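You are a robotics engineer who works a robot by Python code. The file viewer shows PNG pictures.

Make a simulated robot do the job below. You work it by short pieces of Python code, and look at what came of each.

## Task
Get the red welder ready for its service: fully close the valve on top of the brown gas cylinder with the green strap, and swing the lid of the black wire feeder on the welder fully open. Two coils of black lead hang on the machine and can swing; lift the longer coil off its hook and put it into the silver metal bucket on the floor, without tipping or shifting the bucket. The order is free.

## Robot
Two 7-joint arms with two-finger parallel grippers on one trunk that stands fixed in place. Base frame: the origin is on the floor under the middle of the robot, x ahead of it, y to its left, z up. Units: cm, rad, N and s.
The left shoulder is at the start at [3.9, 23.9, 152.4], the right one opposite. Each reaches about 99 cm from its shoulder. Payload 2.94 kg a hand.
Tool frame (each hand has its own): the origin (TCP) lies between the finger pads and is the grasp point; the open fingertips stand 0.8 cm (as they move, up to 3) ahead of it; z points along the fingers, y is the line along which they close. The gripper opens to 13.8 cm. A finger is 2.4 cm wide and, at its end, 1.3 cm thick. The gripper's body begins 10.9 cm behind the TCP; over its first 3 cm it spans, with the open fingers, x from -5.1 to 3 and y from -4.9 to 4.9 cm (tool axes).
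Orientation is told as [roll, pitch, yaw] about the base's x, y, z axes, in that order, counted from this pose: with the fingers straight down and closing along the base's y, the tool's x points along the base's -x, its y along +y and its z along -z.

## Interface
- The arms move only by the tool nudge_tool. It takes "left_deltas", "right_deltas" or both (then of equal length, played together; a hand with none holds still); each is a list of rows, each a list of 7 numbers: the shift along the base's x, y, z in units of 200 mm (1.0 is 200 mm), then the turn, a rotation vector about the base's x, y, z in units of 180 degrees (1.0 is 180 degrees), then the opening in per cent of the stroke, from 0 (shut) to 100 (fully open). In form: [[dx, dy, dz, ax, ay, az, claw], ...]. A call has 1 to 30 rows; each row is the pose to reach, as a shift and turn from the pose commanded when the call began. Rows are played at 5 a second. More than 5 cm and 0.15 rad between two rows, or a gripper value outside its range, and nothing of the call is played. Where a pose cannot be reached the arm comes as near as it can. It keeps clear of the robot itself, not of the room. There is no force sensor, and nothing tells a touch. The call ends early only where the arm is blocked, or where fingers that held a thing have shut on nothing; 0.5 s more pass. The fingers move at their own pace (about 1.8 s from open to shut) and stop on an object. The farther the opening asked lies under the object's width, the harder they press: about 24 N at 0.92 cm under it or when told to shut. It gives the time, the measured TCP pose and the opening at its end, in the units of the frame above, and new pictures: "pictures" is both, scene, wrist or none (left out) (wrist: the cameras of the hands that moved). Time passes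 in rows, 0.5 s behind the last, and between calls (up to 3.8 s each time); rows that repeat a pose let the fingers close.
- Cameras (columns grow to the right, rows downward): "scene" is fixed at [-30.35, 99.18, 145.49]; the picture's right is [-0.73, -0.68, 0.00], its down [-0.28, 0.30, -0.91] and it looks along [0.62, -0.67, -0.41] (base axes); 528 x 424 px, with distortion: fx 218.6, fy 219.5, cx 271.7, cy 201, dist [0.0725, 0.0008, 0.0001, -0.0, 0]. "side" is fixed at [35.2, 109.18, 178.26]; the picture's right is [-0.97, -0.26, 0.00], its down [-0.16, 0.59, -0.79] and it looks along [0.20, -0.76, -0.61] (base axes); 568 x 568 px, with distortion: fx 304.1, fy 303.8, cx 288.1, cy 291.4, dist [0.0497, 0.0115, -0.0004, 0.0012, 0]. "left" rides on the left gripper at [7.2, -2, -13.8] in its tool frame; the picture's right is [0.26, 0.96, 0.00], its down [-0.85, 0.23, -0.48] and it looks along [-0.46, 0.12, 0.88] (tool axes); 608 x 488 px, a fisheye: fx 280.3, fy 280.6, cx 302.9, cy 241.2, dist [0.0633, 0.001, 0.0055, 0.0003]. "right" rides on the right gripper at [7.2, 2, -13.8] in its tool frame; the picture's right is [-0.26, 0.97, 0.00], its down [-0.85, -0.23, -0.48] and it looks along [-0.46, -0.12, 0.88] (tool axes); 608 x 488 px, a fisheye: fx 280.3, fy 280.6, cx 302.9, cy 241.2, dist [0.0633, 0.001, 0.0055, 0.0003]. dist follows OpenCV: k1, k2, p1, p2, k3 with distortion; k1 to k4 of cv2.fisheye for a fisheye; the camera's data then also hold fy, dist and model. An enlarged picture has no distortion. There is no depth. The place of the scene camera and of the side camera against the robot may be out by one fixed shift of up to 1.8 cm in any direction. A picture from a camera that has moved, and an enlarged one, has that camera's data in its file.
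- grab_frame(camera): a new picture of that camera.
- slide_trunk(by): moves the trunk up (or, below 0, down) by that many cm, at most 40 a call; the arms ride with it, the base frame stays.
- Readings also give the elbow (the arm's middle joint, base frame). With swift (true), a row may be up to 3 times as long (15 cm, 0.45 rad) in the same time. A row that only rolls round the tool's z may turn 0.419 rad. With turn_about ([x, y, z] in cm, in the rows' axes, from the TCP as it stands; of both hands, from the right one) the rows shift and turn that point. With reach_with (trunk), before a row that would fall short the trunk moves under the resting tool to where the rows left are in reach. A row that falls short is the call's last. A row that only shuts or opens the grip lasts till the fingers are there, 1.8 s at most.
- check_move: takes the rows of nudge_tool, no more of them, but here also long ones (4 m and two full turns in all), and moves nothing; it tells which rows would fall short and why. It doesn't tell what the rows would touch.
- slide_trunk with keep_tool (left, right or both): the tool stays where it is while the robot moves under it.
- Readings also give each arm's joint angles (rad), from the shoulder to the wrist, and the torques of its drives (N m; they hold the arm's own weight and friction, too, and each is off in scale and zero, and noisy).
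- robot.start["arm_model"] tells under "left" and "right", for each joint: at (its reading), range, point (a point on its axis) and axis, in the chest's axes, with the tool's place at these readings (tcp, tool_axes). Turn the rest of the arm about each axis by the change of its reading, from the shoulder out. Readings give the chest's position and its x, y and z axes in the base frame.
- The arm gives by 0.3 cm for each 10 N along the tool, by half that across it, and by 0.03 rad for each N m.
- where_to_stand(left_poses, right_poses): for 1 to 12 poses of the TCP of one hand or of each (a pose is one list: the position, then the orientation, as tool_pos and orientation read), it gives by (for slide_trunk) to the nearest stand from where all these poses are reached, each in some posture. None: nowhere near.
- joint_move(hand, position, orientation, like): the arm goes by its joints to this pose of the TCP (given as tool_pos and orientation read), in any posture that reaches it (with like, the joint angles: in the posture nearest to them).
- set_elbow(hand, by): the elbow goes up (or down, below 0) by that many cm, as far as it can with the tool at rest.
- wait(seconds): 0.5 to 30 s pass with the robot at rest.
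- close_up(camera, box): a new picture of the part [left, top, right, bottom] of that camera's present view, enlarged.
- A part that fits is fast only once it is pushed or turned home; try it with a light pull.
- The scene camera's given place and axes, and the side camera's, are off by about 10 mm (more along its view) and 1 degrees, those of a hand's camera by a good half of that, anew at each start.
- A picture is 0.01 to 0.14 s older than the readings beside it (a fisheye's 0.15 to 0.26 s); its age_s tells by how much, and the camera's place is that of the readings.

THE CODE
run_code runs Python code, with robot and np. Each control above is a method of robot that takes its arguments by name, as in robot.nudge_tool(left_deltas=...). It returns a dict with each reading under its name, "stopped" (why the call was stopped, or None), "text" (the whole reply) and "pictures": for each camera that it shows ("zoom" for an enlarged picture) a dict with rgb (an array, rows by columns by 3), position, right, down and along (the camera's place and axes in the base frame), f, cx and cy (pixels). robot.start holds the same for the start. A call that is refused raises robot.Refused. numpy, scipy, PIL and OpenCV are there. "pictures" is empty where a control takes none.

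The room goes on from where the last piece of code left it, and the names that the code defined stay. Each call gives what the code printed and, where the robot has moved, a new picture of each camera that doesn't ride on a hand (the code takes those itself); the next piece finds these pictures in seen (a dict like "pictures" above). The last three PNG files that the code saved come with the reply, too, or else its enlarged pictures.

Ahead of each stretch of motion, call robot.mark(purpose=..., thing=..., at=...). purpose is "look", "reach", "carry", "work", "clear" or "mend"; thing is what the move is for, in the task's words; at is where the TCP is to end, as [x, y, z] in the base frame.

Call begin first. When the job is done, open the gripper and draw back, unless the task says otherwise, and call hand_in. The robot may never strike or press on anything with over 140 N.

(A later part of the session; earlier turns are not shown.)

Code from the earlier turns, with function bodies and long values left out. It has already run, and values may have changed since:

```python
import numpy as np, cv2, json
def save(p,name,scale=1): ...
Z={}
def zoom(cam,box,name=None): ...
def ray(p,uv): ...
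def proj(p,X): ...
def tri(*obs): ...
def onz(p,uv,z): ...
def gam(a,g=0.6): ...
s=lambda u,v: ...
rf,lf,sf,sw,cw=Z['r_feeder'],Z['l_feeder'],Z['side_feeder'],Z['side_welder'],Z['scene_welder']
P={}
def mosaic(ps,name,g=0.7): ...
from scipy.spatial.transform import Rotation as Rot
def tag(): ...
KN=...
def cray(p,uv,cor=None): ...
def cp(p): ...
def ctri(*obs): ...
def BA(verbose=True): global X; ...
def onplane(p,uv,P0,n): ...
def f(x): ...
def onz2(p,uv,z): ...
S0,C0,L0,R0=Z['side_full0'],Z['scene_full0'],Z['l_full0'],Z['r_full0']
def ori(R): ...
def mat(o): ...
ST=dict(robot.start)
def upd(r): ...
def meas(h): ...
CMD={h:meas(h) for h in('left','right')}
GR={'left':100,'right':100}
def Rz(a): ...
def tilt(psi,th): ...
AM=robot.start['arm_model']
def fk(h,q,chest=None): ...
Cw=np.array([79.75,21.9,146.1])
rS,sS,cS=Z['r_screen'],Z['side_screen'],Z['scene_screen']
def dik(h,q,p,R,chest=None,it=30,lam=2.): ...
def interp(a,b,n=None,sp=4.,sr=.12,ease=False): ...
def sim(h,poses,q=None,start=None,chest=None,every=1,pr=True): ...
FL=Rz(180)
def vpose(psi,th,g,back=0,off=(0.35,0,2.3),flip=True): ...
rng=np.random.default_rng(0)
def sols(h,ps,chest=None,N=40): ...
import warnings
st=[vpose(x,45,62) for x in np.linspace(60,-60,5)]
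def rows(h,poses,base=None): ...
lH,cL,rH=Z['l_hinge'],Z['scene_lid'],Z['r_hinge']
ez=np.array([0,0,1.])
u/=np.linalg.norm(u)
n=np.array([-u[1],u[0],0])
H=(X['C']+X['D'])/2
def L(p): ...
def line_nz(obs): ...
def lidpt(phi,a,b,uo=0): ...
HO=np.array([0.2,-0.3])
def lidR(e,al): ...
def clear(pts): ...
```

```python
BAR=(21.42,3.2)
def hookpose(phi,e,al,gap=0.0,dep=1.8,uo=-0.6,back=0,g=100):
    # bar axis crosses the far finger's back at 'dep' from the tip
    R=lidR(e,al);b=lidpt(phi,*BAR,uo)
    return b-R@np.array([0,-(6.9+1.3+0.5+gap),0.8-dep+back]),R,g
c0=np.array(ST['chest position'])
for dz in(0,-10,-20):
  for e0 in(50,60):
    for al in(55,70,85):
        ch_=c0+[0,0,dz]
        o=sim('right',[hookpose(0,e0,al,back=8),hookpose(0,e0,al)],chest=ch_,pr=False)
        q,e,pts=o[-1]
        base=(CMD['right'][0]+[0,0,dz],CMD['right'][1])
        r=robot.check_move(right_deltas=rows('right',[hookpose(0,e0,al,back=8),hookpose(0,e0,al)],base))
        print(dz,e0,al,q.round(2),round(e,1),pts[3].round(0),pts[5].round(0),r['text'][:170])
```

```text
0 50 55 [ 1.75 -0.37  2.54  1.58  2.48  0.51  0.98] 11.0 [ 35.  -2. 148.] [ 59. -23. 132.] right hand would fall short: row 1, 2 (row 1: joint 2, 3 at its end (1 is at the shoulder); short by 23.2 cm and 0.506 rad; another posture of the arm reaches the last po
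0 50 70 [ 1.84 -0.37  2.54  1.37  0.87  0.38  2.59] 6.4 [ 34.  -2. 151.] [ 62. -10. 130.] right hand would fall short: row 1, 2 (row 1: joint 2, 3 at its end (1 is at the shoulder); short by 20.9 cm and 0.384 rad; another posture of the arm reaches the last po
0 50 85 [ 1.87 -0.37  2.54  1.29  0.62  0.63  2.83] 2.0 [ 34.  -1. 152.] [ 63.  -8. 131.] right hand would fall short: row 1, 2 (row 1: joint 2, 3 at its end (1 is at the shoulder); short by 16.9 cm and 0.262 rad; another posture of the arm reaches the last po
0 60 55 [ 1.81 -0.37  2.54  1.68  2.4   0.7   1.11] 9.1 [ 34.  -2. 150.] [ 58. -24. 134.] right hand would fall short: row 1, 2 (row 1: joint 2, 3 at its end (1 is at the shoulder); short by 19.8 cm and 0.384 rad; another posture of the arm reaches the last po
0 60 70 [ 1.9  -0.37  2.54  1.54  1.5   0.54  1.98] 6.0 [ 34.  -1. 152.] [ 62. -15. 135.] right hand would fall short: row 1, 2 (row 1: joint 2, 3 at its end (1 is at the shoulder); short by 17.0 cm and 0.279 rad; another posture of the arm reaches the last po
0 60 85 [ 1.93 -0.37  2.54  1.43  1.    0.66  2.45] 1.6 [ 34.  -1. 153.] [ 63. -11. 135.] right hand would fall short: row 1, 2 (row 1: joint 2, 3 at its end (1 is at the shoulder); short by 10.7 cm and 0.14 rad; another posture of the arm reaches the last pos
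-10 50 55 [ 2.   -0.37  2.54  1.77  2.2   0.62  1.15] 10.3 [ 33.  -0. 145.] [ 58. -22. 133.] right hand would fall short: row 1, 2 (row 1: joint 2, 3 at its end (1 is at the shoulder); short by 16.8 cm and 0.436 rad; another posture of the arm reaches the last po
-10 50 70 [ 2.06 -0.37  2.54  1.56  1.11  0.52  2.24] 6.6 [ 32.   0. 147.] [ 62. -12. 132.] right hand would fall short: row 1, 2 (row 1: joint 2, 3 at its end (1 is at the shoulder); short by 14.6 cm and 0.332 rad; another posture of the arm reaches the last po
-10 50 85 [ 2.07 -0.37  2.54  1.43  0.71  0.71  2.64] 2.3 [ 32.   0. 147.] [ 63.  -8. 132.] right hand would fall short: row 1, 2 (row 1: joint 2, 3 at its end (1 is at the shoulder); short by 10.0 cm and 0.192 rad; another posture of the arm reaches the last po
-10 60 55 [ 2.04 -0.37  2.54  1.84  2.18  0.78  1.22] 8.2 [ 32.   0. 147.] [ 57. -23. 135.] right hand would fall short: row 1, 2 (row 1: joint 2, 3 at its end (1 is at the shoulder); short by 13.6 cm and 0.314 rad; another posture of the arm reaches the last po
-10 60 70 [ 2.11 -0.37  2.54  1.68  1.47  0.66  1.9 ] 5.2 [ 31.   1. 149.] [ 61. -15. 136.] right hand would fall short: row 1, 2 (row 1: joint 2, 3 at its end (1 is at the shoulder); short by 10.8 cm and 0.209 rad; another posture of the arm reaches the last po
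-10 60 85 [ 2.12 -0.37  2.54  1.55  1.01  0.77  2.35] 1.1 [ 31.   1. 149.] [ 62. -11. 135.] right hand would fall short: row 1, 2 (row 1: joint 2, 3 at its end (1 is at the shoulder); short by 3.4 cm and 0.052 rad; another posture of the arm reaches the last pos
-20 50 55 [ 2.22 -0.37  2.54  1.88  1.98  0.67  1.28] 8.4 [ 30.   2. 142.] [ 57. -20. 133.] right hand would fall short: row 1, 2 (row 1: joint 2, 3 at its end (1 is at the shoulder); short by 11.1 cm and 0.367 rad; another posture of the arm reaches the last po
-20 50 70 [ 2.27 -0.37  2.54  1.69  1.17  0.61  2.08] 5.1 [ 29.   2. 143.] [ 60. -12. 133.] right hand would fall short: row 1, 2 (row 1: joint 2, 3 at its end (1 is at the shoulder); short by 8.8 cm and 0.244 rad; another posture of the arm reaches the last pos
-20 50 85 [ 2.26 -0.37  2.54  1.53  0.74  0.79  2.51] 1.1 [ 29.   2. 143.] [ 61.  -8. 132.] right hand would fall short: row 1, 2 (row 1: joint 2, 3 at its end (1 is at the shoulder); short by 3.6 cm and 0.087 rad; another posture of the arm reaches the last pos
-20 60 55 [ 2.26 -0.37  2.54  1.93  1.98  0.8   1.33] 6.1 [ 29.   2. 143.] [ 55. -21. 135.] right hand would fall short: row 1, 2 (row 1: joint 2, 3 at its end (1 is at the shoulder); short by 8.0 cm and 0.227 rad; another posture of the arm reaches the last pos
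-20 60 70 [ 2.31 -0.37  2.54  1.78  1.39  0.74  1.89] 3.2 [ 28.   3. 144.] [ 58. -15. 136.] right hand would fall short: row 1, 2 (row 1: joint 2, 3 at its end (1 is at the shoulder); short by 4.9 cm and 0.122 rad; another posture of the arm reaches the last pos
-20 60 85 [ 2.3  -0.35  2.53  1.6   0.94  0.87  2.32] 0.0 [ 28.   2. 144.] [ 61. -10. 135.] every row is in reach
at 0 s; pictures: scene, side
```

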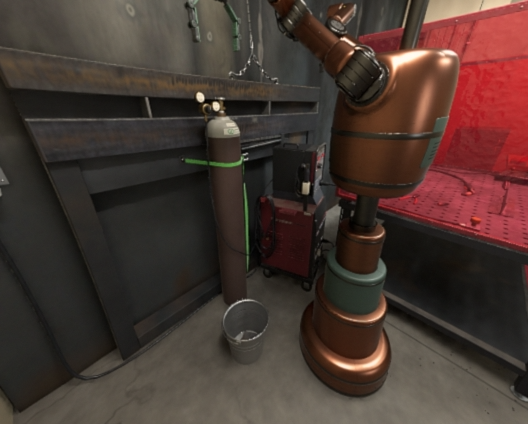

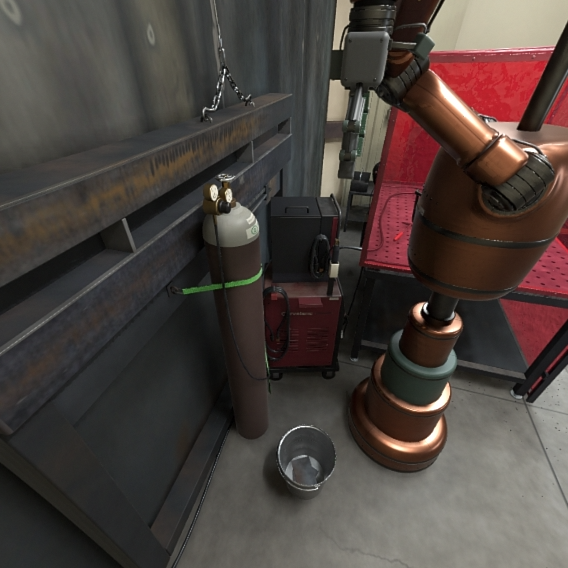

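```python
chL=c0+[0,0,-24]
def lidsched(phi):
    e=np.interp(phi,[0,45,70,90,120],[58,60,70,83,113]);al=np.interp(phi,[0,15,80,120],[88,88,50,48]);return e,al
o=sim('right',[hookpose(0,58,88,back=8)]+[hookpose(ph,*lidsched(ph),dep=1.6) for ph in(0,10,20,30,45,60,75,90,100,105,110,115)],chest=chL)
print([float(clear(x[2])) for x in o])
q0=np.array(ST['left_joint angles'])
Gc=X['tie']-4*u-[0,0,1.2]
for flip in(False,True):
    Rg=tilt(18,27)@(FL if flip else np.eye(3))
    print('coil flip',flip)
    for q in sols('left',(Gc-1.3*Rg[:,2],Rg,0),chest=chL): print(q.round(2),fk('left',q,chL)[2][3].round(0))
for flip,q in((False,[1.85,.45,-1.6,.9,1.3,-1.7,1.75]),(True,[1.9,.4,-1.7,.45,-1.8,1.6,1.36])):
    q1,e=dik('left',q,*vpose(50,45,62,10,flip=flip)[:2],it=100);print(flip,q1.round(2),e)
    for t in np.linspace(0,1,9):
        p,R,pts,_=fk('left',q0+(q1-q0)*t);print('  ',p.round(0),R[:,2].round(2),pts[3].round(0))
    sim('left',[vpose(x,45,62,flip=flip) for x in(60,65,70,30,0,-30,-60,-65,-70,-75)],q=q1)
```

```text
0 [ 2.41 -0.37  2.43  1.48  0.8   1.14  2.41] err 0.0 elb [ 26.   3. 143.] wr [ 60.  -5. 141.]
1 [ 2.31 -0.35  2.46  1.52  0.84  0.99  2.38] err 0.0 elb [ 28.   2. 141.] wr [ 62.  -9. 135.]
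2 [ 2.33 -0.3   2.43  1.49  0.81  1.05  2.36] err 0.0 elb [ 28.   1. 142.] wr [ 62. -10. 138.]
3 [ 2.38 -0.25  2.43  1.51  0.83  1.03  2.29] err 0.0 elb [ 28.  -0. 145.] wr [ 62. -12. 142.]
4 [ 2.45 -0.19  2.46  1.58  0.88  0.93  2.17] err 0.0 elb [ 27.  -1. 148.] wr [ 60. -15. 145.]
5 [ 2.52 -0.06  2.52  1.65  0.98  0.78  1.97] err 0.0 elb [ 26.  -5. 152.] wr [ 58. -21. 148.]
6 [2.54 0.12 2.53 1.65 1.13 0.76 1.74] err 0.0 elb [ 26. -11. 155.] wr [ 57. -29. 151.]
7 [2.52 0.31 2.53 1.6  1.28 0.82 1.56] err 0.0 elb [ 27. -17. 157.] wr [ 56. -38. 153.]
8 [2.42 0.49 2.51 1.38 1.26 1.   1.64] err 0.0 elb [ 29. -25. 156.] wr [ 58. -47. 154.]
9 [2.29 0.64 2.5  1.1  1.23 1.21 1.81] err 0.0 elb [ 31. -31. 153.] wr [ 60. -53. 154.]
10 [2.2  0.72 2.51 0.92 1.24 1.32 1.92] err 0.0 elb [ 32. -35. 150.] wr [ 61. -56. 154.]
11 [2.06 0.81 2.54 0.67 1.28 1.44 2.06] err 0.0 elb [ 33. -39. 146.] wr [ 62. -60. 154.]
12 [1.76 0.95 2.39 0.13 1.61 1.59 2.35] err 1.2 elb [ 33. -47. 138.] wr [ 61. -62. 153.]
[13.7, 13.6, 13.6, 13.7, 13.7, 13.7, 13.7, 11.8, 6.3, 2.5, 0.4, 0.0, 0.0]
coil flip False
[ 1.74 -0.08 -2.53  0.67 -0.88  0.75 -1.85] [ 38.   8. 126.]
[ 1.82 -0.1  -2.43  1.08  1.82 -0.67  1.86] [ 37.   7. 129.]
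[ 1.56  0.09 -1.95  1.08  1.29 -1.01  1.85] [ 40.  14. 123.]
[ 1.51  0.05 -1.77  0.64 -1.76  1.04 -1.78] [ 40.  13. 121.]
[ 1.35  0.07 -1.32  0.67 -2.21  1.2  -1.84] [ 39.  15. 117.]
[ 1.07 -0.03 -1.05  0.94  0.45 -1.43  1.43] [ 35.  15. 107.]
[ 0.92 -0.34 -0.37  0.78 -0.24 -1.41  1.08] [ 29.   7. 104.]
[ 0.9  -0.35  0.09  0.95  2.64  1.42 -2.45] [ 29.   8. 104.]
coil flip True
[ 1.82 -0.1  -2.44  1.08  1.84 -0.66 -1.28] [ 37.   6. 129.]
[ 1.69 -0.03 -2.33  0.65 -1.13  0.83  1.34] [ 39.  10. 125.]
[ 1.31  0.1  -1.53  1.04  0.9  -1.26 -1.45] [ 39.  17. 115.]
[ 1.29  0.06 -1.16  0.69 -2.36  1.26  1.27] [ 39.  16. 115.]
[ 1.02 -0.09 -0.92  0.91  0.31 -1.45 -1.78] [ 34.  14. 106.]
[ 1.11 -0.02 -0.7   0.77 -2.83  1.39  1.11] [ 36.  15. 110.]
[ 0.92 -0.37 -0.29  0.76 -0.31 -1.39 -2.09] [ 29.   6. 104.]
[ 0.92 -0.25 -0.09  0.91  2.83  1.45  0.8 ] [ 31.  11. 104.]
False [ 1.96  0.59 -1.55  1.25  1.3  -1.78  1.81] 0.0007804402750767368
   [ 40.  49. 161.] [ 0.  0. -1.] [ 35.  16. 173.]
   [ 31.  62. 179.] [-0.08  0.7  -0.71] [ 35.  18. 173.]
   [ 20.  60. 204.] [-0.35  0.94 -0.02] [ 35.  19. 173.]
   [ 13.  38. 224.] [-0.56  0.53  0.64] [ 35.  20. 173.]
   [ 18.   6. 229.] [-0.43 -0.24  0.87] [ 35.  21. 173.]
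   [ 36. -19. 216.] [ 0.03 -0.84  0.54] [ 36.  22. 172.]
   [ 58. -24. 192.] [ 0.55 -0.83 -0.09] [ 37.  23. 171.]
   [ 73.  -9. 168.] [ 0.75 -0.23 -0.62] [ 37.  25. 169.]
   [ 74.  15. 155.] [ 0.45  0.54 -0.71] [ 38.  27. 168.]
0 [ 1.85  0.48 -1.63  0.96  1.25 -1.71  1.81] err 0.0 elb [ 40.  25. 163.] wr [ 70.   5. 166.]
1 [ 1.85  0.4  -1.65  0.8   1.27 -1.74  1.8 ] err 0.0 elb [ 40.  21. 162.] wr [ 71.   4. 166.]
2 [ 1.84  0.24 -1.68  0.48  1.29 -1.74  1.72] err 0.0 elb [ 40.  16. 159.] wr [ 73.   4. 166.]
3 [ 1.81  0.83 -1.56  1.5   1.14 -1.45  1.6 ] err 0.0 elb [ 37.  37. 164.] wr [ 63.  12. 166.]
4 [ 1.73  1.06 -1.5   1.67  1.19 -1.08  1.14] err 0.0 elb [ 33.  45. 163.] wr [ 60.  22. 166.]
5 [ 1.65  1.15 -1.38  1.55  1.64 -0.87  0.3 ] err 0.0 elb [ 31.  48. 162.] wr [ 63.  32. 166.]
6 [ 1.58  0.98 -1.12  1.03  2.09 -1.22 -0.66] err 0.0 elb [ 35.  44. 159.] wr [ 70.  39. 166.]
7 [ 1.59  0.91 -1.09  0.88  2.12 -1.32 -0.8 ] err 0.0 elb [ 36.  42. 159.] wr [ 71.  40. 166.]
8 [ 1.62  0.82 -1.05  0.68  2.13 -1.45 -0.95] err 0.0 elb [ 38.  39. 159.] wr [ 73.  40. 166.]
9 [ 1.56  0.65 -0.47  0.5   1.61 -1.69 -1.06] err 0.4 elb [ 40.  35. 157.] wr [ 74.  41. 166.]
True [ 2.06  0.55 -1.67  0.82 -1.77  1.67  1.44] 0.004405448042760046
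   [ 40.  49. 161.] [ 0.  0. -1.] [ 35.  16. 173.]
   [ 26.  52. 173.] [-0.3   0.27 -0.91] [ 34.  18. 173.]
   [ 12.  44. 185.] [-0.62  0.29 -0.73] [ 34.  18. 174.]
   [  4.  26. 193.] [-0.81  0.05 -0.58] [ 34.  19. 174.]
   [  6.   4. 192.] [-0.76 -0.3  -0.58] [ 34.  19. 174.]
   [ 20. -13. 184.] [-0.45 -0.53 -0.72] [ 35.  20. 174.]
   [ 40. -17. 171.] [-0.01 -0.44 -0.9 ] [ 35.  21. 173.]
   [ 61.  -7. 159.] [ 0.35 -0.02 -0.94] [ 36.  23. 172.]
   [ 74.  15. 155.] [ 0.45  0.54 -0.71] [ 37.  25. 171.]
0 [ 1.92  0.42 -1.72  0.5  -1.82  1.61  1.42] err 0.0 elb [ 40.  22. 164.] wr [ 70.   5. 166.]
1 [ 1.91  0.3  -1.72  0.27 -1.83  1.64  1.37] err 0.0 elb [ 40.  18. 162.] wr [ 71.   4. 166.]
2 [ 1.86  0.19 -0.75  0.07 -2.83  1.7   1.31] err 1.4 elb [ 39.  14. 162.] wr [ 72.   4. 166.]
3 [ 1.65  0.77 -1.1   1.13 -2.22  1.58  1.15] err 0.0 elb [ 39.  36. 160.] wr [ 63.  12. 166.]
4 [ 1.51  0.97 -0.98  1.29 -1.99  1.27  0.65] err 0.0 elb [ 35.  44. 157.] wr [ 60.  22. 166.]
5 [ 1.37  1.   -0.84  1.12 -1.59  1.15 -0.15] err 0.0 elb [ 34.  47. 154.] wr [ 63.  32. 166.]
6 [ 1.42  0.82 -0.75  0.6  -1.31  1.43 -0.99] err 0.0 elb [ 38.  41. 154.] wr [ 70.  39. 166.]
7 [ 1.48  0.77 -0.76  0.43 -1.29  1.51 -1.15] err 0.0 elb [ 39.  39. 155.] wr [ 71.  40. 166.]
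8 [ 1.59  0.66 -0.79  0.1  -1.28  1.62 -1.38] err 0.0 elb [ 40.  34. 157.] wr [ 73.  40. 166.]
9 [ 1.7   0.67 -2.54  0.2   0.43  1.6  -1.55] err 1.8 elb [ 40.  35. 157.] wr [ 74.  40. 166.]
at 0 s; pictures: none, as the robot has not moved
```

```python
for e0 in(52,60):
    for al in(90,100,108):
        p,R,g=hookpose(0,e0,al,back=3)
        ps=[(p+[0,0,8]-4*n,lidR(e0+10,al),g),(p,R,g),hookpose(0,e0,al)]
        def sched(phi): return np.interp(phi,[0,45,70,90,120],[e0,60,70,83,113]),np.interp(phi,[0,15,80,120],[al,al,48,45])
        phs=(10,20,30,45,60,75,90,100,105,110,115)
        ps+=[hookpose(ph,*sched(ph),dep=1.6) for ph in phs]
        o=sim('right',ps,pr=False)
        r=robot.check_move(right_deltas=rows('right',ps))
        print(e0,al,o[2][0].round(2),[float(round(x[1],1)) for x in o],[float(clear(x[2])) for x in o[-5:]],r['text'][:170])
def dev(h,q0,q1):
    ps=np.array([fk(h,q0+(q1-q0)*t)[0] for t in np.linspace(0,1,21)]);a,b=ps[0],ps[-1]
    t=np.clip((ps-a)@(b-a)/((b-a)@(b-a)),0,1)
    return np.linalg.norm(ps-(a+t[:,None]*(b-a)),axis=1).max().round(1),(min(a[2],b[2])-ps[:,2].min()).round(1)
for psi,th in((60,45),(0,45),(30,70)):
  for flip in(False,True):
    print(psi,th,flip)
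    for q in sols('left',vpose(psi,th,62,13,flip=flip),N=30):
        d=dev('left',q0,q)
        if d[0]<45: print('  ',q.round(2),d)
```

```text
52 90 [ 1.88 -0.37  2.54  1.28  0.63  0.71  2.82] [0.0, 1.6, 0.5, 0.3, 0.2, 0.4, 0.0, 0.0, 0.0, 0.0, 0.0, 0.0, 0.0, 0.0] [13.5, 10.8, 8.7, 5.6, 2.2] right hand would fall short: row 2 (row 2: joint 2, 3 at its end (1 is at the shoulder); short by 0.6 cm and 0.017 rad; another posture of the arm reaches the last pose; 
52 100 [ 1.76 -0.35  2.37  1.06  0.62  1.02  2.89] [0.0, 0.0, 0.0, 0.0, 0.0, 0.0, 0.0, 0.0, 0.0, 0.0, 0.0, 0.0, 0.0, 0.0] [13.5, 10.3, 8.3, 5.2, 2.2] every row is in reach
52 108 [ 1.47 -0.37  1.72  0.85  1.06  1.42  2.82] [0.0, 0.0, 0.0, 0.0, 0.0, 0.0, 0.0, 0.0, 0.0, 0.0, 0.0, 0.0, 0.0, 0.0] [13.5, 10.2, 8.1, 5.2, 2.2] every row is in reach
60 90 [ 1.93 -0.37  2.54  1.39  0.89  0.73  2.56] [0.0, 0.9, 0.1, 0.0, 0.0, 0.0, 0.0, 0.0, 0.0, 0.0, 0.0, 0.0, 0.0, 0.0] [13.5, 10.8, 8.7, 5.6, 2.2] every row is in reach
60 100 [ 1.78 -0.35  2.32  1.15  0.84  1.05  2.69] [0.0, 0.0, 0.0, 0.0, 0.0, 0.0, 0.0, 0.0, 0.0, 0.0, 0.0, 0.0, 0.0, 0.0] [13.5, 10.3, 8.3, 5.2, 2.2] every row is in reach
60 108 [ 1.47 -0.37  1.67  0.94  1.22  1.47  2.66] [0.0, 0.0, 0.0, 0.0, 0.0, 0.0, 0.0, 0.0, 0.0, 0.0, 0.0, 0.0, 0.0, 0.0] [13.5, 10.2, 8.1, 5.2, 2.2] every row is in reach
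60 45 False
   [ 2.27 -0.2   2.18  0.77  0.67  1.41 -2.22] (np.float64(7.1), np.float64(0.0))
   [ 2.21 -0.21  2.54  0.52 -2.8  -1.47  1.26] (np.float64(36.3), np.float64(1.7))
60 45 True
   [ 1.73 -0.16  0.63  0.87  1.93  1.93  0.74] (np.float64(14.1), np.float64(0.0))
   [ 2.32 -0.11  2.47  0.7   0.38  1.38  1.03] (np.float64(7.3), np.float64(0.5))
0 45 False
   [ 1.75 -0.37  1.07  1.54 -0.93 -1.76 -0.5 ] (np.float64(39.7), np.float64(0.0))
   [ 2.37 -0.37  2.11  1.9   1.83  1.26  2.05] (np.float64(4.4), np.float64(0.0))
   [ 2.49 -0.26  2.27  1.5  -1.58 -1.1  -0.71] (np.float64(29.4), np.float64(0.0))
0 45 True
   [ 2.34 -0.35  2.02  1.51 -1.43 -1.27  2.44] (np.float64(31.8), np.float64(0.0))
   [ 2.48 -0.31  2.27  1.9   1.77  1.14 -1.12] (np.float64(4.7), np.float64(0.0))
   [ 2.61 -0.15  2.52  1.5  -1.77 -0.93  2.45] (np.float64(26.9), np.float64(0.0))
30 70 False
   [ 1.02  0.12 -0.19  1.96  2.56  1.97 -2.69] (np.float64(17.3), np.float64(0.0))
   [ 0.98 -0.36 -0.04  1.67 -1.01 -1.59  0.45] (np.float64(43.2), np.float64(0.0))
30 70 True
   [ 1.01  0.08 -0.16  1.96  2.52  1.95  0.42] (np.float64(16.6), np.float64(0.0))
at 0 s; pictures: scene, side
```

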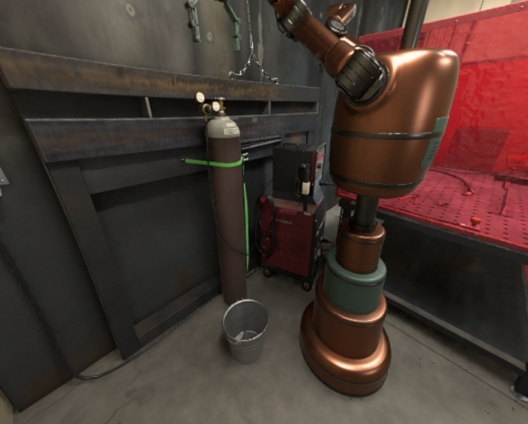

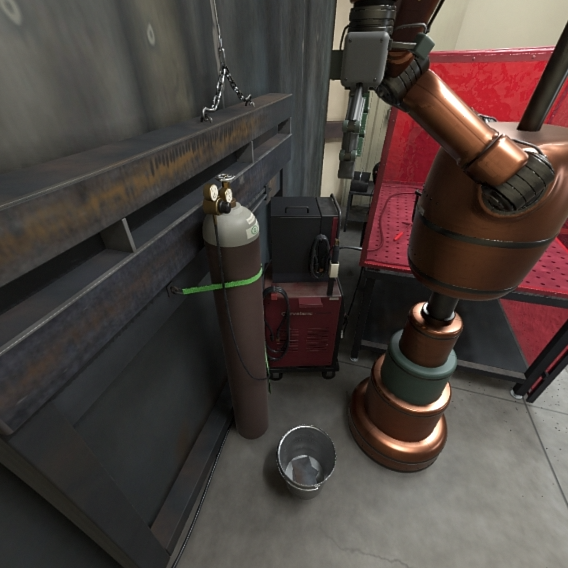

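```python
def timed(fn,sp=4.0,sr=0.12,N=200,ramp=2.0):
    ts=np.linspace(0,1,N);ps=[fn(t) for t in ts]
    c=np.concatenate([[0],np.cumsum([max(np.linalg.norm(b[0]-a[0])/sp,Rot.from_matrix(b[1]@a[1].T).magnitude()/sr,1e-6) for a,b in zip(ps,ps[1:])])])
    for k in range(1,200):
        i=np.arange(k);v=np.minimum(1,np.minimum((i+1)/(ramp+1),(k-i)/(ramp+1)))
        if v.sum()>=c[-1]:break
    return [fn(t) for t in np.interp(np.cumsum(v)/v.sum()*c[-1],c,ts)]
def bez(a,b,ctrl=(),rend=1.0):
    pts=[np.array(a[0])]+[np.array(c,float) for c in ctrl]+[np.array(b[0])]
    rv=Rot.from_matrix(b[1]@a[1].T).as_rotvec()
    def fn(t):
        q=pts
        while len(q)>1:q=[x+(y-x)*t for x,y in zip(q,q[1:])]
        k=min(1,t/rend)
        return q[0],Rot.from_rotvec(rv*k).as_matrix()@a[1],a[2]+(b[2]-a[2])*k
    return fn
def cur(h): return (*CMD[h],GR[h])
def show(h):
    p,R=meas(h)
    print(h,'pos',p,'dpos',(p-CMD[h][0]).round(2),'drot',Rot.from_matrix(R@CMD[h][1].T).as_rotvec().round(3),'grip',ST[h+'_grip_width'],'\n  q',ST[h+'_joint angles'],'\n  tau',ST[h+'_joint torques'],'elbow',ST[h+'_elbow'],'chest',ST['chest position'],'t',ST['time_s'])
def go(left=None,right=None,**kw):
    d={h:ps for h,ps in(('left',left),('right',right)) if ps}
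    m=max(map(len,d.values()));d={h:ps+[ps[-1]]*(m-len(ps)) for h,ps in d.items()}
    r=upd(robot.nudge_tool(**{h+'_deltas':rows(h,ps) for h,ps in d.items()},**kw))
    for h,ps in d.items():
        CMD[h]=ps[-1][:2];GR[h]=ps[-1][2];show(h)
    extra={k:v for k,v in r.items() if k not in robot.start}
    if extra: print(extra)
    if r['stopped']:
        print('STOPPED',r['text'])
        for h in d: CMD[h]=meas(h)
    return r
E0,AL0=53,100
pre=hookpose(0,E0,AL0,back=6,gap=0.3)
ps=timed(bez(cur('right'),pre,[pre[0]+[-3,0,12]]))
print(len(ps),robot.check_move(right_deltas=rows('right',ps))['text'])
o=sim('right',ps,every=3);print(min(clear(x[2]) for x in o))
if robot.check_move(right_deltas=rows('right',ps))['text'].startswith('every') and min(clear(x[2]) for x in o)>9:
    robot.mark(purpose='reach',thing='handle of the lid of the black wire feeder',at=hookpose(0,E0,AL0)[0].tolist())
    r=go(right=ps,pictures='wrist');Z['r_pre']=r['pictures']['right'];tag()
    save(gam(Z['r_pre']['rgb']),'a.png',1.6)
    c=proj(cp(Z['r_pre']),lidpt(0,*BAR));print(c)
    Z['r_pre_z']=zoom('right',[int(max(0,c[0]-100)),int(c[1]-100),int(c[0]+100),int(c[1]+100)]);Z['scene_pre']=zoom('scene',[255,110,343,180]);Z['side_pre']=zoom('side',[255,165,350,260]);tag()
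    mosaic([Z['r_pre_z'],Z['scene_pre'],Z['side_pre']],'b.png')
```

```text
15 every row is in reach
0 [ 2.22 -0.07  1.61  1.68  1.02  1.98  1.82] err 0.0 elb [ 33.  -7. 170.] wr [ 49. -35. 186.]
3 [ 2.11 -0.27  1.66  1.77  1.15  1.86  1.9 ] err 0.0 elb [ 33.  -2. 163.] wr [ 53. -28. 177.]
6 [ 2.22 -0.37  2.08  1.75  1.13  1.49  2.14] err 0.0 elb [ 30.   1. 163.] wr [ 58. -20. 166.]
9 [ 2.21 -0.37  2.39  1.58  0.98  1.19  2.41] err 0.0 elb [ 30.   2. 162.] wr [ 62. -12. 155.]
12 [ 2.   -0.37  2.46  1.24  0.71  1.08  2.76] err 0.0 elb [ 33.  -0. 156.] wr [ 66.  -5. 142.]
14 [ 1.87 -0.37  2.42  1.07  0.6   1.1   2.89] err 0.0 elb [ 34.  -1. 152.] wr [ 66.  -3. 137.]
13.4
right pos [ 66.62 -18.65 116.63] dpos [-0.14 -0.16 -0.02] drot [-0.     0.003  0.002] grip 13.78 
  q [1.852, -0.41, 2.33, 1.1, 0.695, 1.119, 2.838] 
  tau [16.62, 15.14, -8.19, -1.07, 0.18, -0.39, 0.16] elbow [33.57, -0.28, 151.06] chest [0.1, -0.01, 149.16] t 3.6
{"right joints allow a turn about the tool's z of": [0.175, -5.934]}
[193.50372325 245.09068488]
at 4 s; pictures: scene, side, a.png, b.png
```

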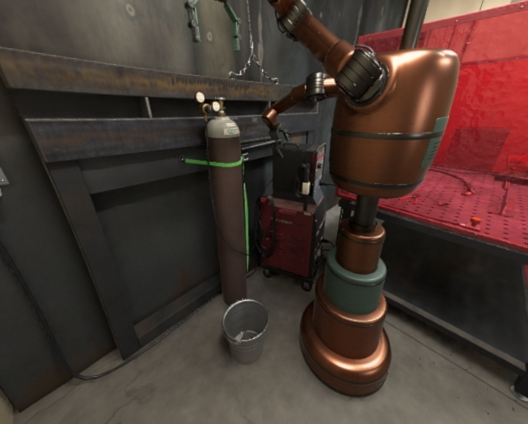

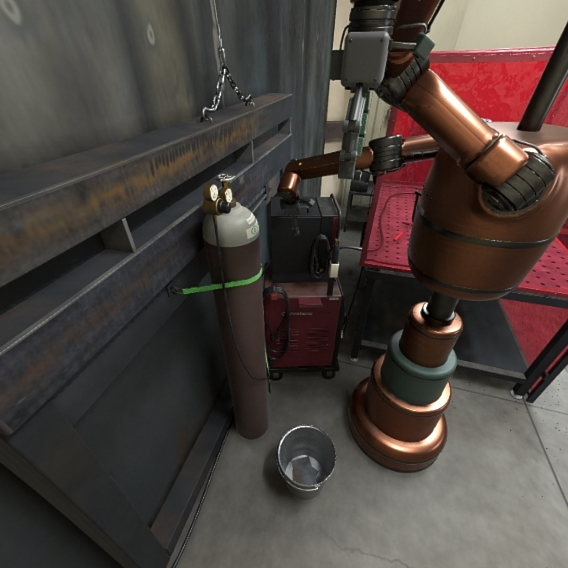

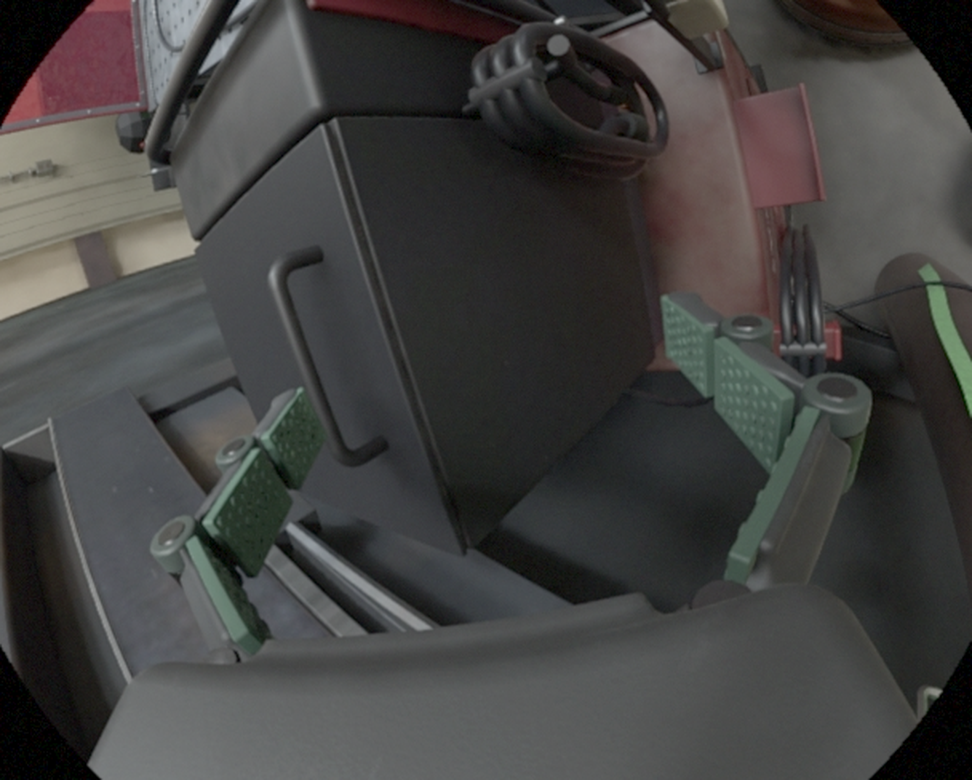

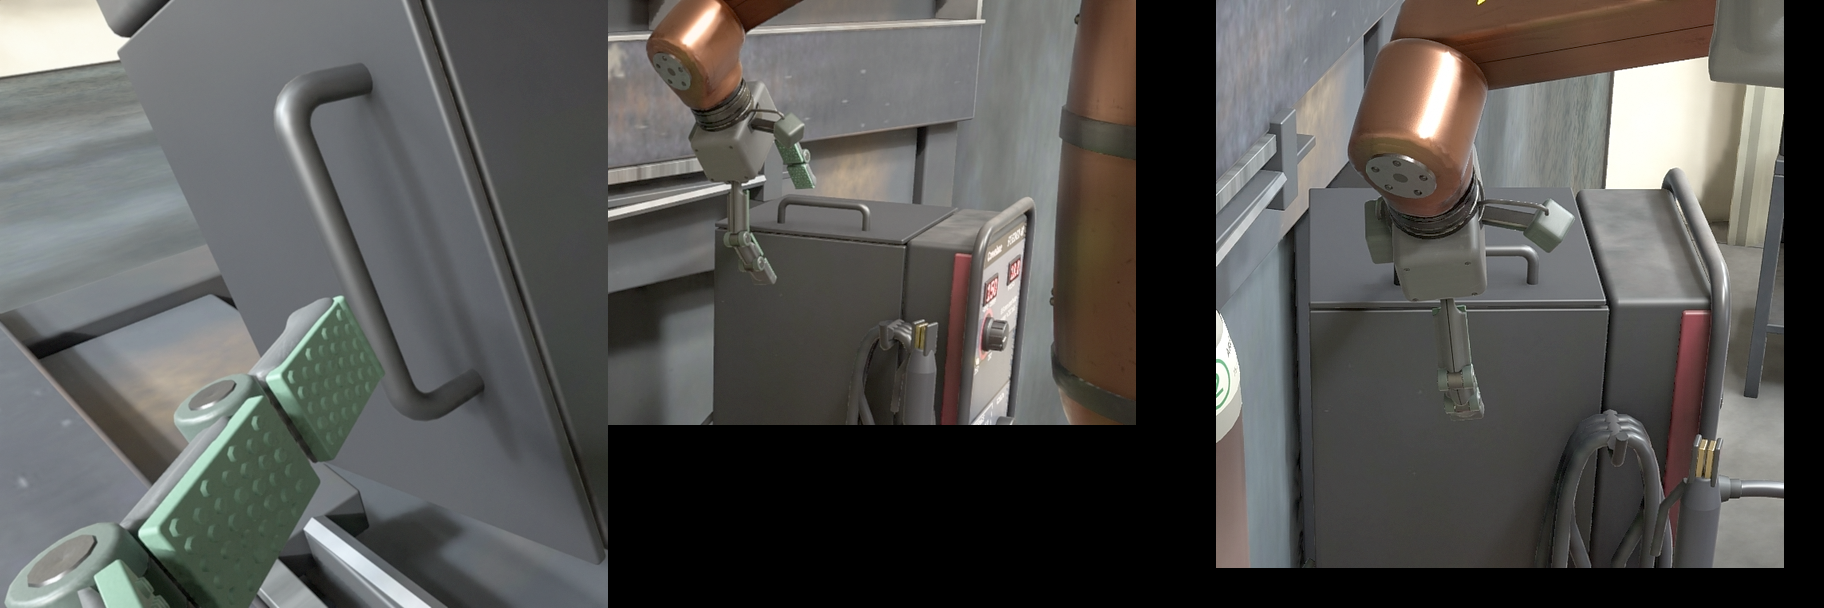

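```python
rp,rz=Z['r_pre'],Z['r_pre_z']
Z['r_pre_h']=zoom('right',[400,120,560,260]);tag();save(gam(Z['r_pre_h']['rgb']),'a.png',1.6)
P['A'].append((rp,s(324,122)));P['B'].append((rz,(598,563)));P['C'].append((rz,(120,55)))
P['hf1']=[(rz,(366,78)),(lH,(242,226)),(sf,(276,130)),(cL,(216,122))]
P['hf2']=[(rz,(478,382)),(lH,(377,417)),(sf,(186,130)),(cL,(131,116))]
pr_,Rr_=meas('right')
KN+=[(rz,(340,297),pr_+Rr_@[1.1,-7.0,.8]),(rz,(384,373),pr_+Rr_@[-1.1,-7.0,.8]),(rp,s(663,297),pr_+Rr_@[1.1,7.0,.8]),(rp,s(667,357),pr_+Rr_@[-1.1,7.0,.8])]
BA(False)
for p,uv,Xp in KN[-4:]: print(proj(cp(p),Xp)-uv)
for k in['A','B','C','D','hf1','hf2','wheel','tie']: print(k,ctri(*P[k]))
u=X['B']-X['A']+X['D']-X['C'];u[2]=0;u/=np.linalg.norm(u);n=np.array([-u[1],u[0],0]);H=(X['C']+X['D'])/2
print('bar',line_nz([(lH,(242,335)),(cL,(174,96)),(sf,(231,109)),(rf,s(551,645)),(rz,(325,200)),(rz,(357,280)),(rz,(340,238))]))
print([L(X[k]) for k in['A','B','C','D','hf1','hf2']],H)
```

```text
scene [-0.78  0.06 -0.96] [ 0.17  0.53 -0.43]
side [-0.79  0.98  0.62] [-0.39  0.07 -0.77]
left [-0.04  0.16 -0.01] [-0.48 -0.2   0.09]
right [ 0.03  0.16 -0.12] [0.12 0.36 0.18]
cost 19.58238027603568
[1.27423306 2.09318361]
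[-4.26104136 -2.72677316]
[-0.19397161  1.68123124]
[ 0.58001842 -1.8984442 ]
A (array([ 57.13, -29.04, 114.86]), [0.01, 0.12, 0.09, 0.15, 0.06])
B (array([ 79.97, -21.63, 114.82]), [0.08, 0.09, 0.1, 0.16, 0.07])
C (array([ 64.89, -52.48, 114.85]), [0.26, 0.04, 0.04, 0.22])
D (array([ 87.54, -45.14, 114.99]), [0.05, 0.14, 0.11])
hf1 (array([ 63.46, -29.74, 115.53]), [0.08, 0.1, 0.05, 0.14])
hf2 (array([ 73.94, -26.74, 115.31]), [0.14, 0.1, 0.17, 0.04])
wheel (array([ 79.76,  21.83, 146.59]), [0.18, 0.04, 0.15])
tie (array([74.23, -6.65, 83.06]), [0.06, 0.16, 0.1, 0.22])
bar (array([21.53,  3.07]), array([-0.14, -0.12, -0.04, -0.01,  0.11,  0.1 ,  0.1 ]))
[array([-1.209e+01,  2.472e+01, -2.000e-02]), array([11.92, 24.71, -0.03]), array([-1.188e+01, -1.000e-02, -4.000e-02]), array([1.188e+01, 1.000e-02, 4.000e-02]), array([-6.26, 22.21,  0.63]), array([ 4.61, 21.6 ,  0.26])] [ 76.2421028  -48.81268697 114.91572743]
at 4 s; pictures: a.png
```

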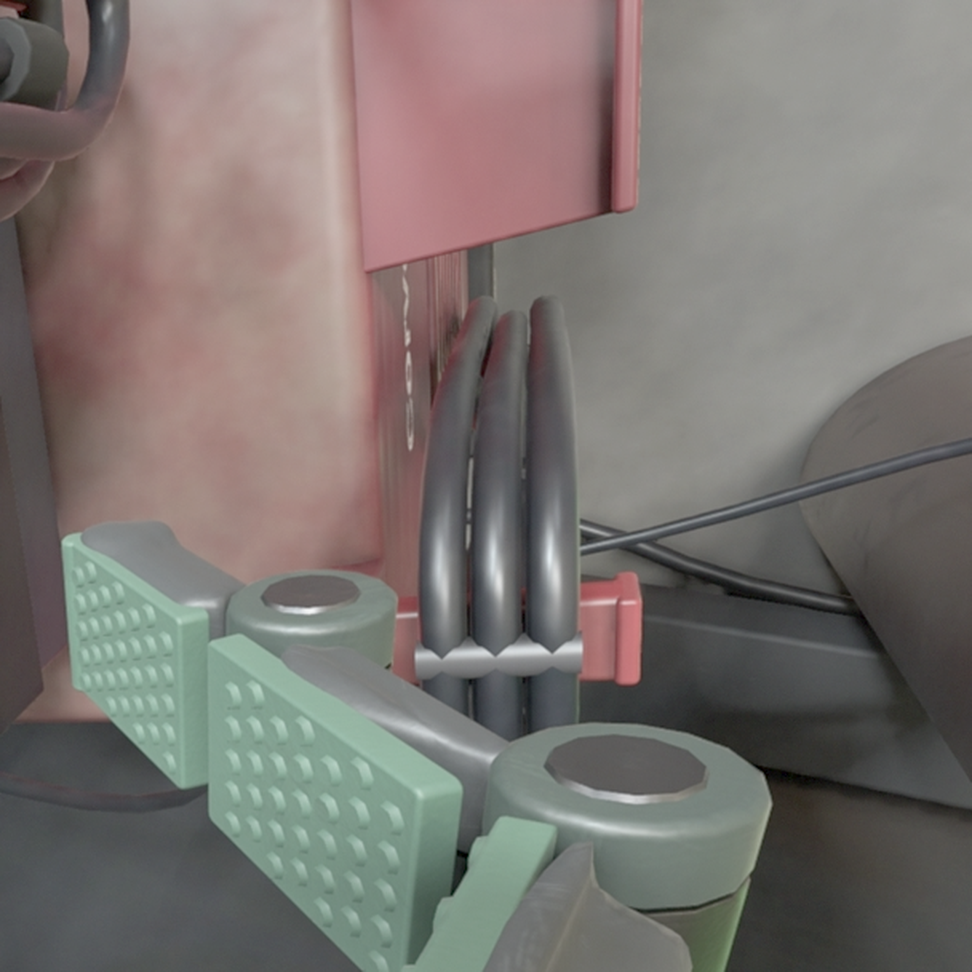

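```python
BAR=(21.55,3.07)
tg=hookpose(0,E0,AL0,gap=0.25,dep=1.65)
ps=timed(bez(cur('right'),tg,[hookpose(0,E0,AL0,gap=0.55,back=2.5)[0]]),sp=1.8)
robot.mark(purpose='reach',thing='handle of the lid of the black wire feeder',at=tg[0].tolist())
r=go(right=ps)
def lidviews(name,c=None):
    Z['r_'+name]=zoom('right',[85,170,285,370]);Z['scene_'+name]=zoom('scene',[255,95,350,170]);Z['side_'+name]=zoom('side',[255,140,350,235]);tag()
    mosaic([Z['r_'+name],Z['scene_'+name],Z['side_'+name]],'b.png')
lidviews('in')
```

```text
right pos [ 66.78 -22.21 111.94] dpos [-0.05  0.02  0.01] drot [0.    0.005 0.001] grip 13.78 
  q [1.751, -0.375, 2.306, 1.091, 0.712, 1.033, 2.831] 
  tau [17.63, 13.16, -7.17, -0.39, 0.11, -0.38, 0.19] elbow [34.95, -2.16, 148.21] chest [0.13, -0.03, 149.16] t 5.3
{"right joints allow a turn about the tool's z of": [0.175, -5.934]}
at 5 s; pictures: scene, side, b.png
```

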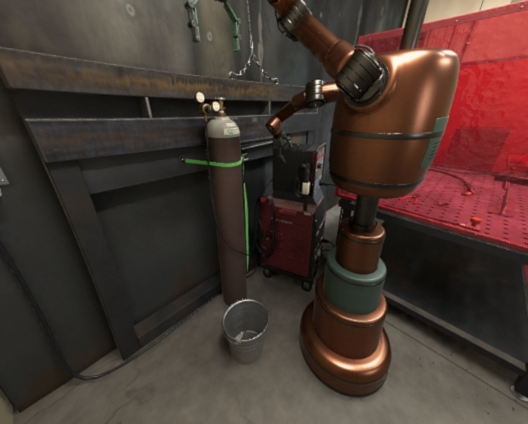

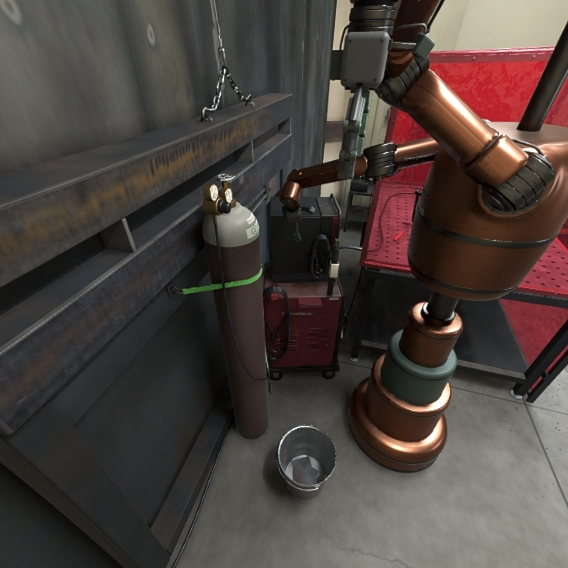

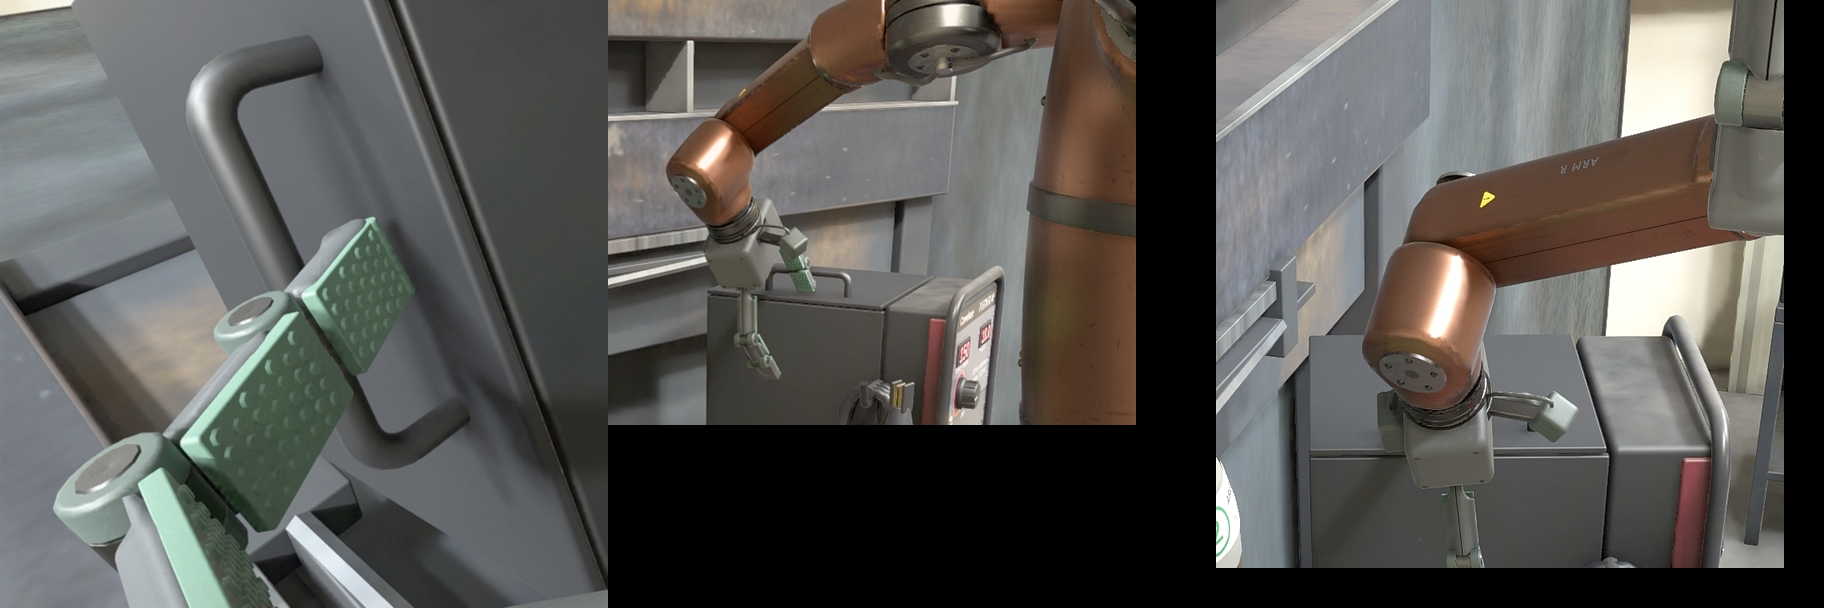

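```python
from scipy.interpolate import PchipInterpolator as PC
fe=PC([0,20,45,70,90,120],[53,53,58,70,84,113]);fa=PC([0,15,50,85,120],[100,98,70,44,40])
fd=PC([0,8,50,85,120],[1.65,1.85,1.8,1.35,1.3]);fg=PC([0,4,60,120],[.25,0,.1,.3])
def lp(phi): return hookpose(phi,float(fe(phi)),float(fa(phi)),gap=float(fg(phi)),dep=float(fd(phi)))
allp=[lp(p) for p in(5,10,20,30,45,60,75,90,95,100,105,110,115)]
o=sim('right',allp);print([float(clear(x[2])) for x in o]);print(robot.check_move(right_deltas=rows('right',allp))['text'])
def arc(a,b,sp=1.8,sr=.07): return timed(lambda t:lp(a+(b-a)*t),sp=sp,sr=sr)
robot.mark(purpose='work',thing='lid of the black wire feeder',at=lp(105)[0].tolist())
r=go(right=arc(0,22));lidviews('l22')
```

```text
0 [ 1.79 -0.37  2.33  1.13  0.71  1.02  2.81] err 0.0 elb [ 35.  -2. 150.] wr [ 66.  -7. 134.]
1 [ 1.83 -0.37  2.34  1.18  0.71  1.    2.77] err 0.0 elb [ 34.  -2. 151.] wr [ 66.  -8. 136.]
2 [ 1.92 -0.36  2.39  1.29  0.73  0.93  2.67] err 0.0 elb [ 34.  -1. 154.] wr [ 66.  -9. 139.]
3 [ 2.06 -0.33  2.51  1.48  0.82  0.71  2.49] err 0.0 elb [ 33.  -1. 158.] wr [ 63. -13. 143.]
4 [ 2.13 -0.33  2.53  1.79  1.57  0.55  1.72] err 0.0 elb [ 32.   0. 160.] wr [ 59. -20. 148.]
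5 [ 2.11 -0.22  2.52  1.87  2.07  0.71  1.19] err 0.0 elb [ 34.  -3. 162.] wr [ 57. -29. 151.]
6 [ 2.07 -0.02  2.51  1.85  2.24  0.97  0.98] err 0.0 elb [ 37. -10. 164.] wr [ 55. -39. 152.]
7 [2.02 0.22 2.5  1.7  2.12 1.12 1.05] err 0.0 elb [ 39. -19. 165.] wr [ 56. -48. 152.]
8 [2.   0.3  2.5  1.62 2.05 1.16 1.11] err 0.0 elb [ 39. -22. 165.] wr [ 57. -51. 152.]
9 [1.97 0.38 2.51 1.53 1.99 1.2  1.19] err 0.0 elb [ 39. -25. 165.] wr [ 57. -54. 152.]
10 [1.92 0.46 2.52 1.42 1.94 1.24 1.28] err 0.0 elb [ 39. -29. 164.] wr [ 58. -57. 152.]
11 [1.87 0.54 2.53 1.3  1.89 1.29 1.39] err 0.0 elb [ 39. -32. 163.] wr [ 59. -60. 151.]
12 [1.79 0.61 2.54 1.15 1.86 1.35 1.51] err 0.0 elb [ 39. -35. 160.] wr [ 60. -63. 151.]
[13.4, 13.4, 13.4, 13.5, 13.6, 13.5, 13.5, 13.5, 12.4, 10.7, 8.9, 6.4, 3.5]
every row is in reach
right pos [ 67.79 -25.04 119.68] dpos [-0.06  0.14  0.01] drot [ 0.001  0.009 -0.   ] grip 13.78 
  q [1.944, -0.36, 2.4, 1.318, 0.745, 0.902, 2.639] 
  tau [16.9, 15.98, -8.76, -1.33, 0.15, -0.49, 0.29] elbow [33.21, -1.2, 154.48] chest [0.14, -0.01, 149.03] t 7.4
{"right joints allow a turn about the tool's z of": [0.349, -5.76]}
at 7 s; pictures: scene, side, b.png
```

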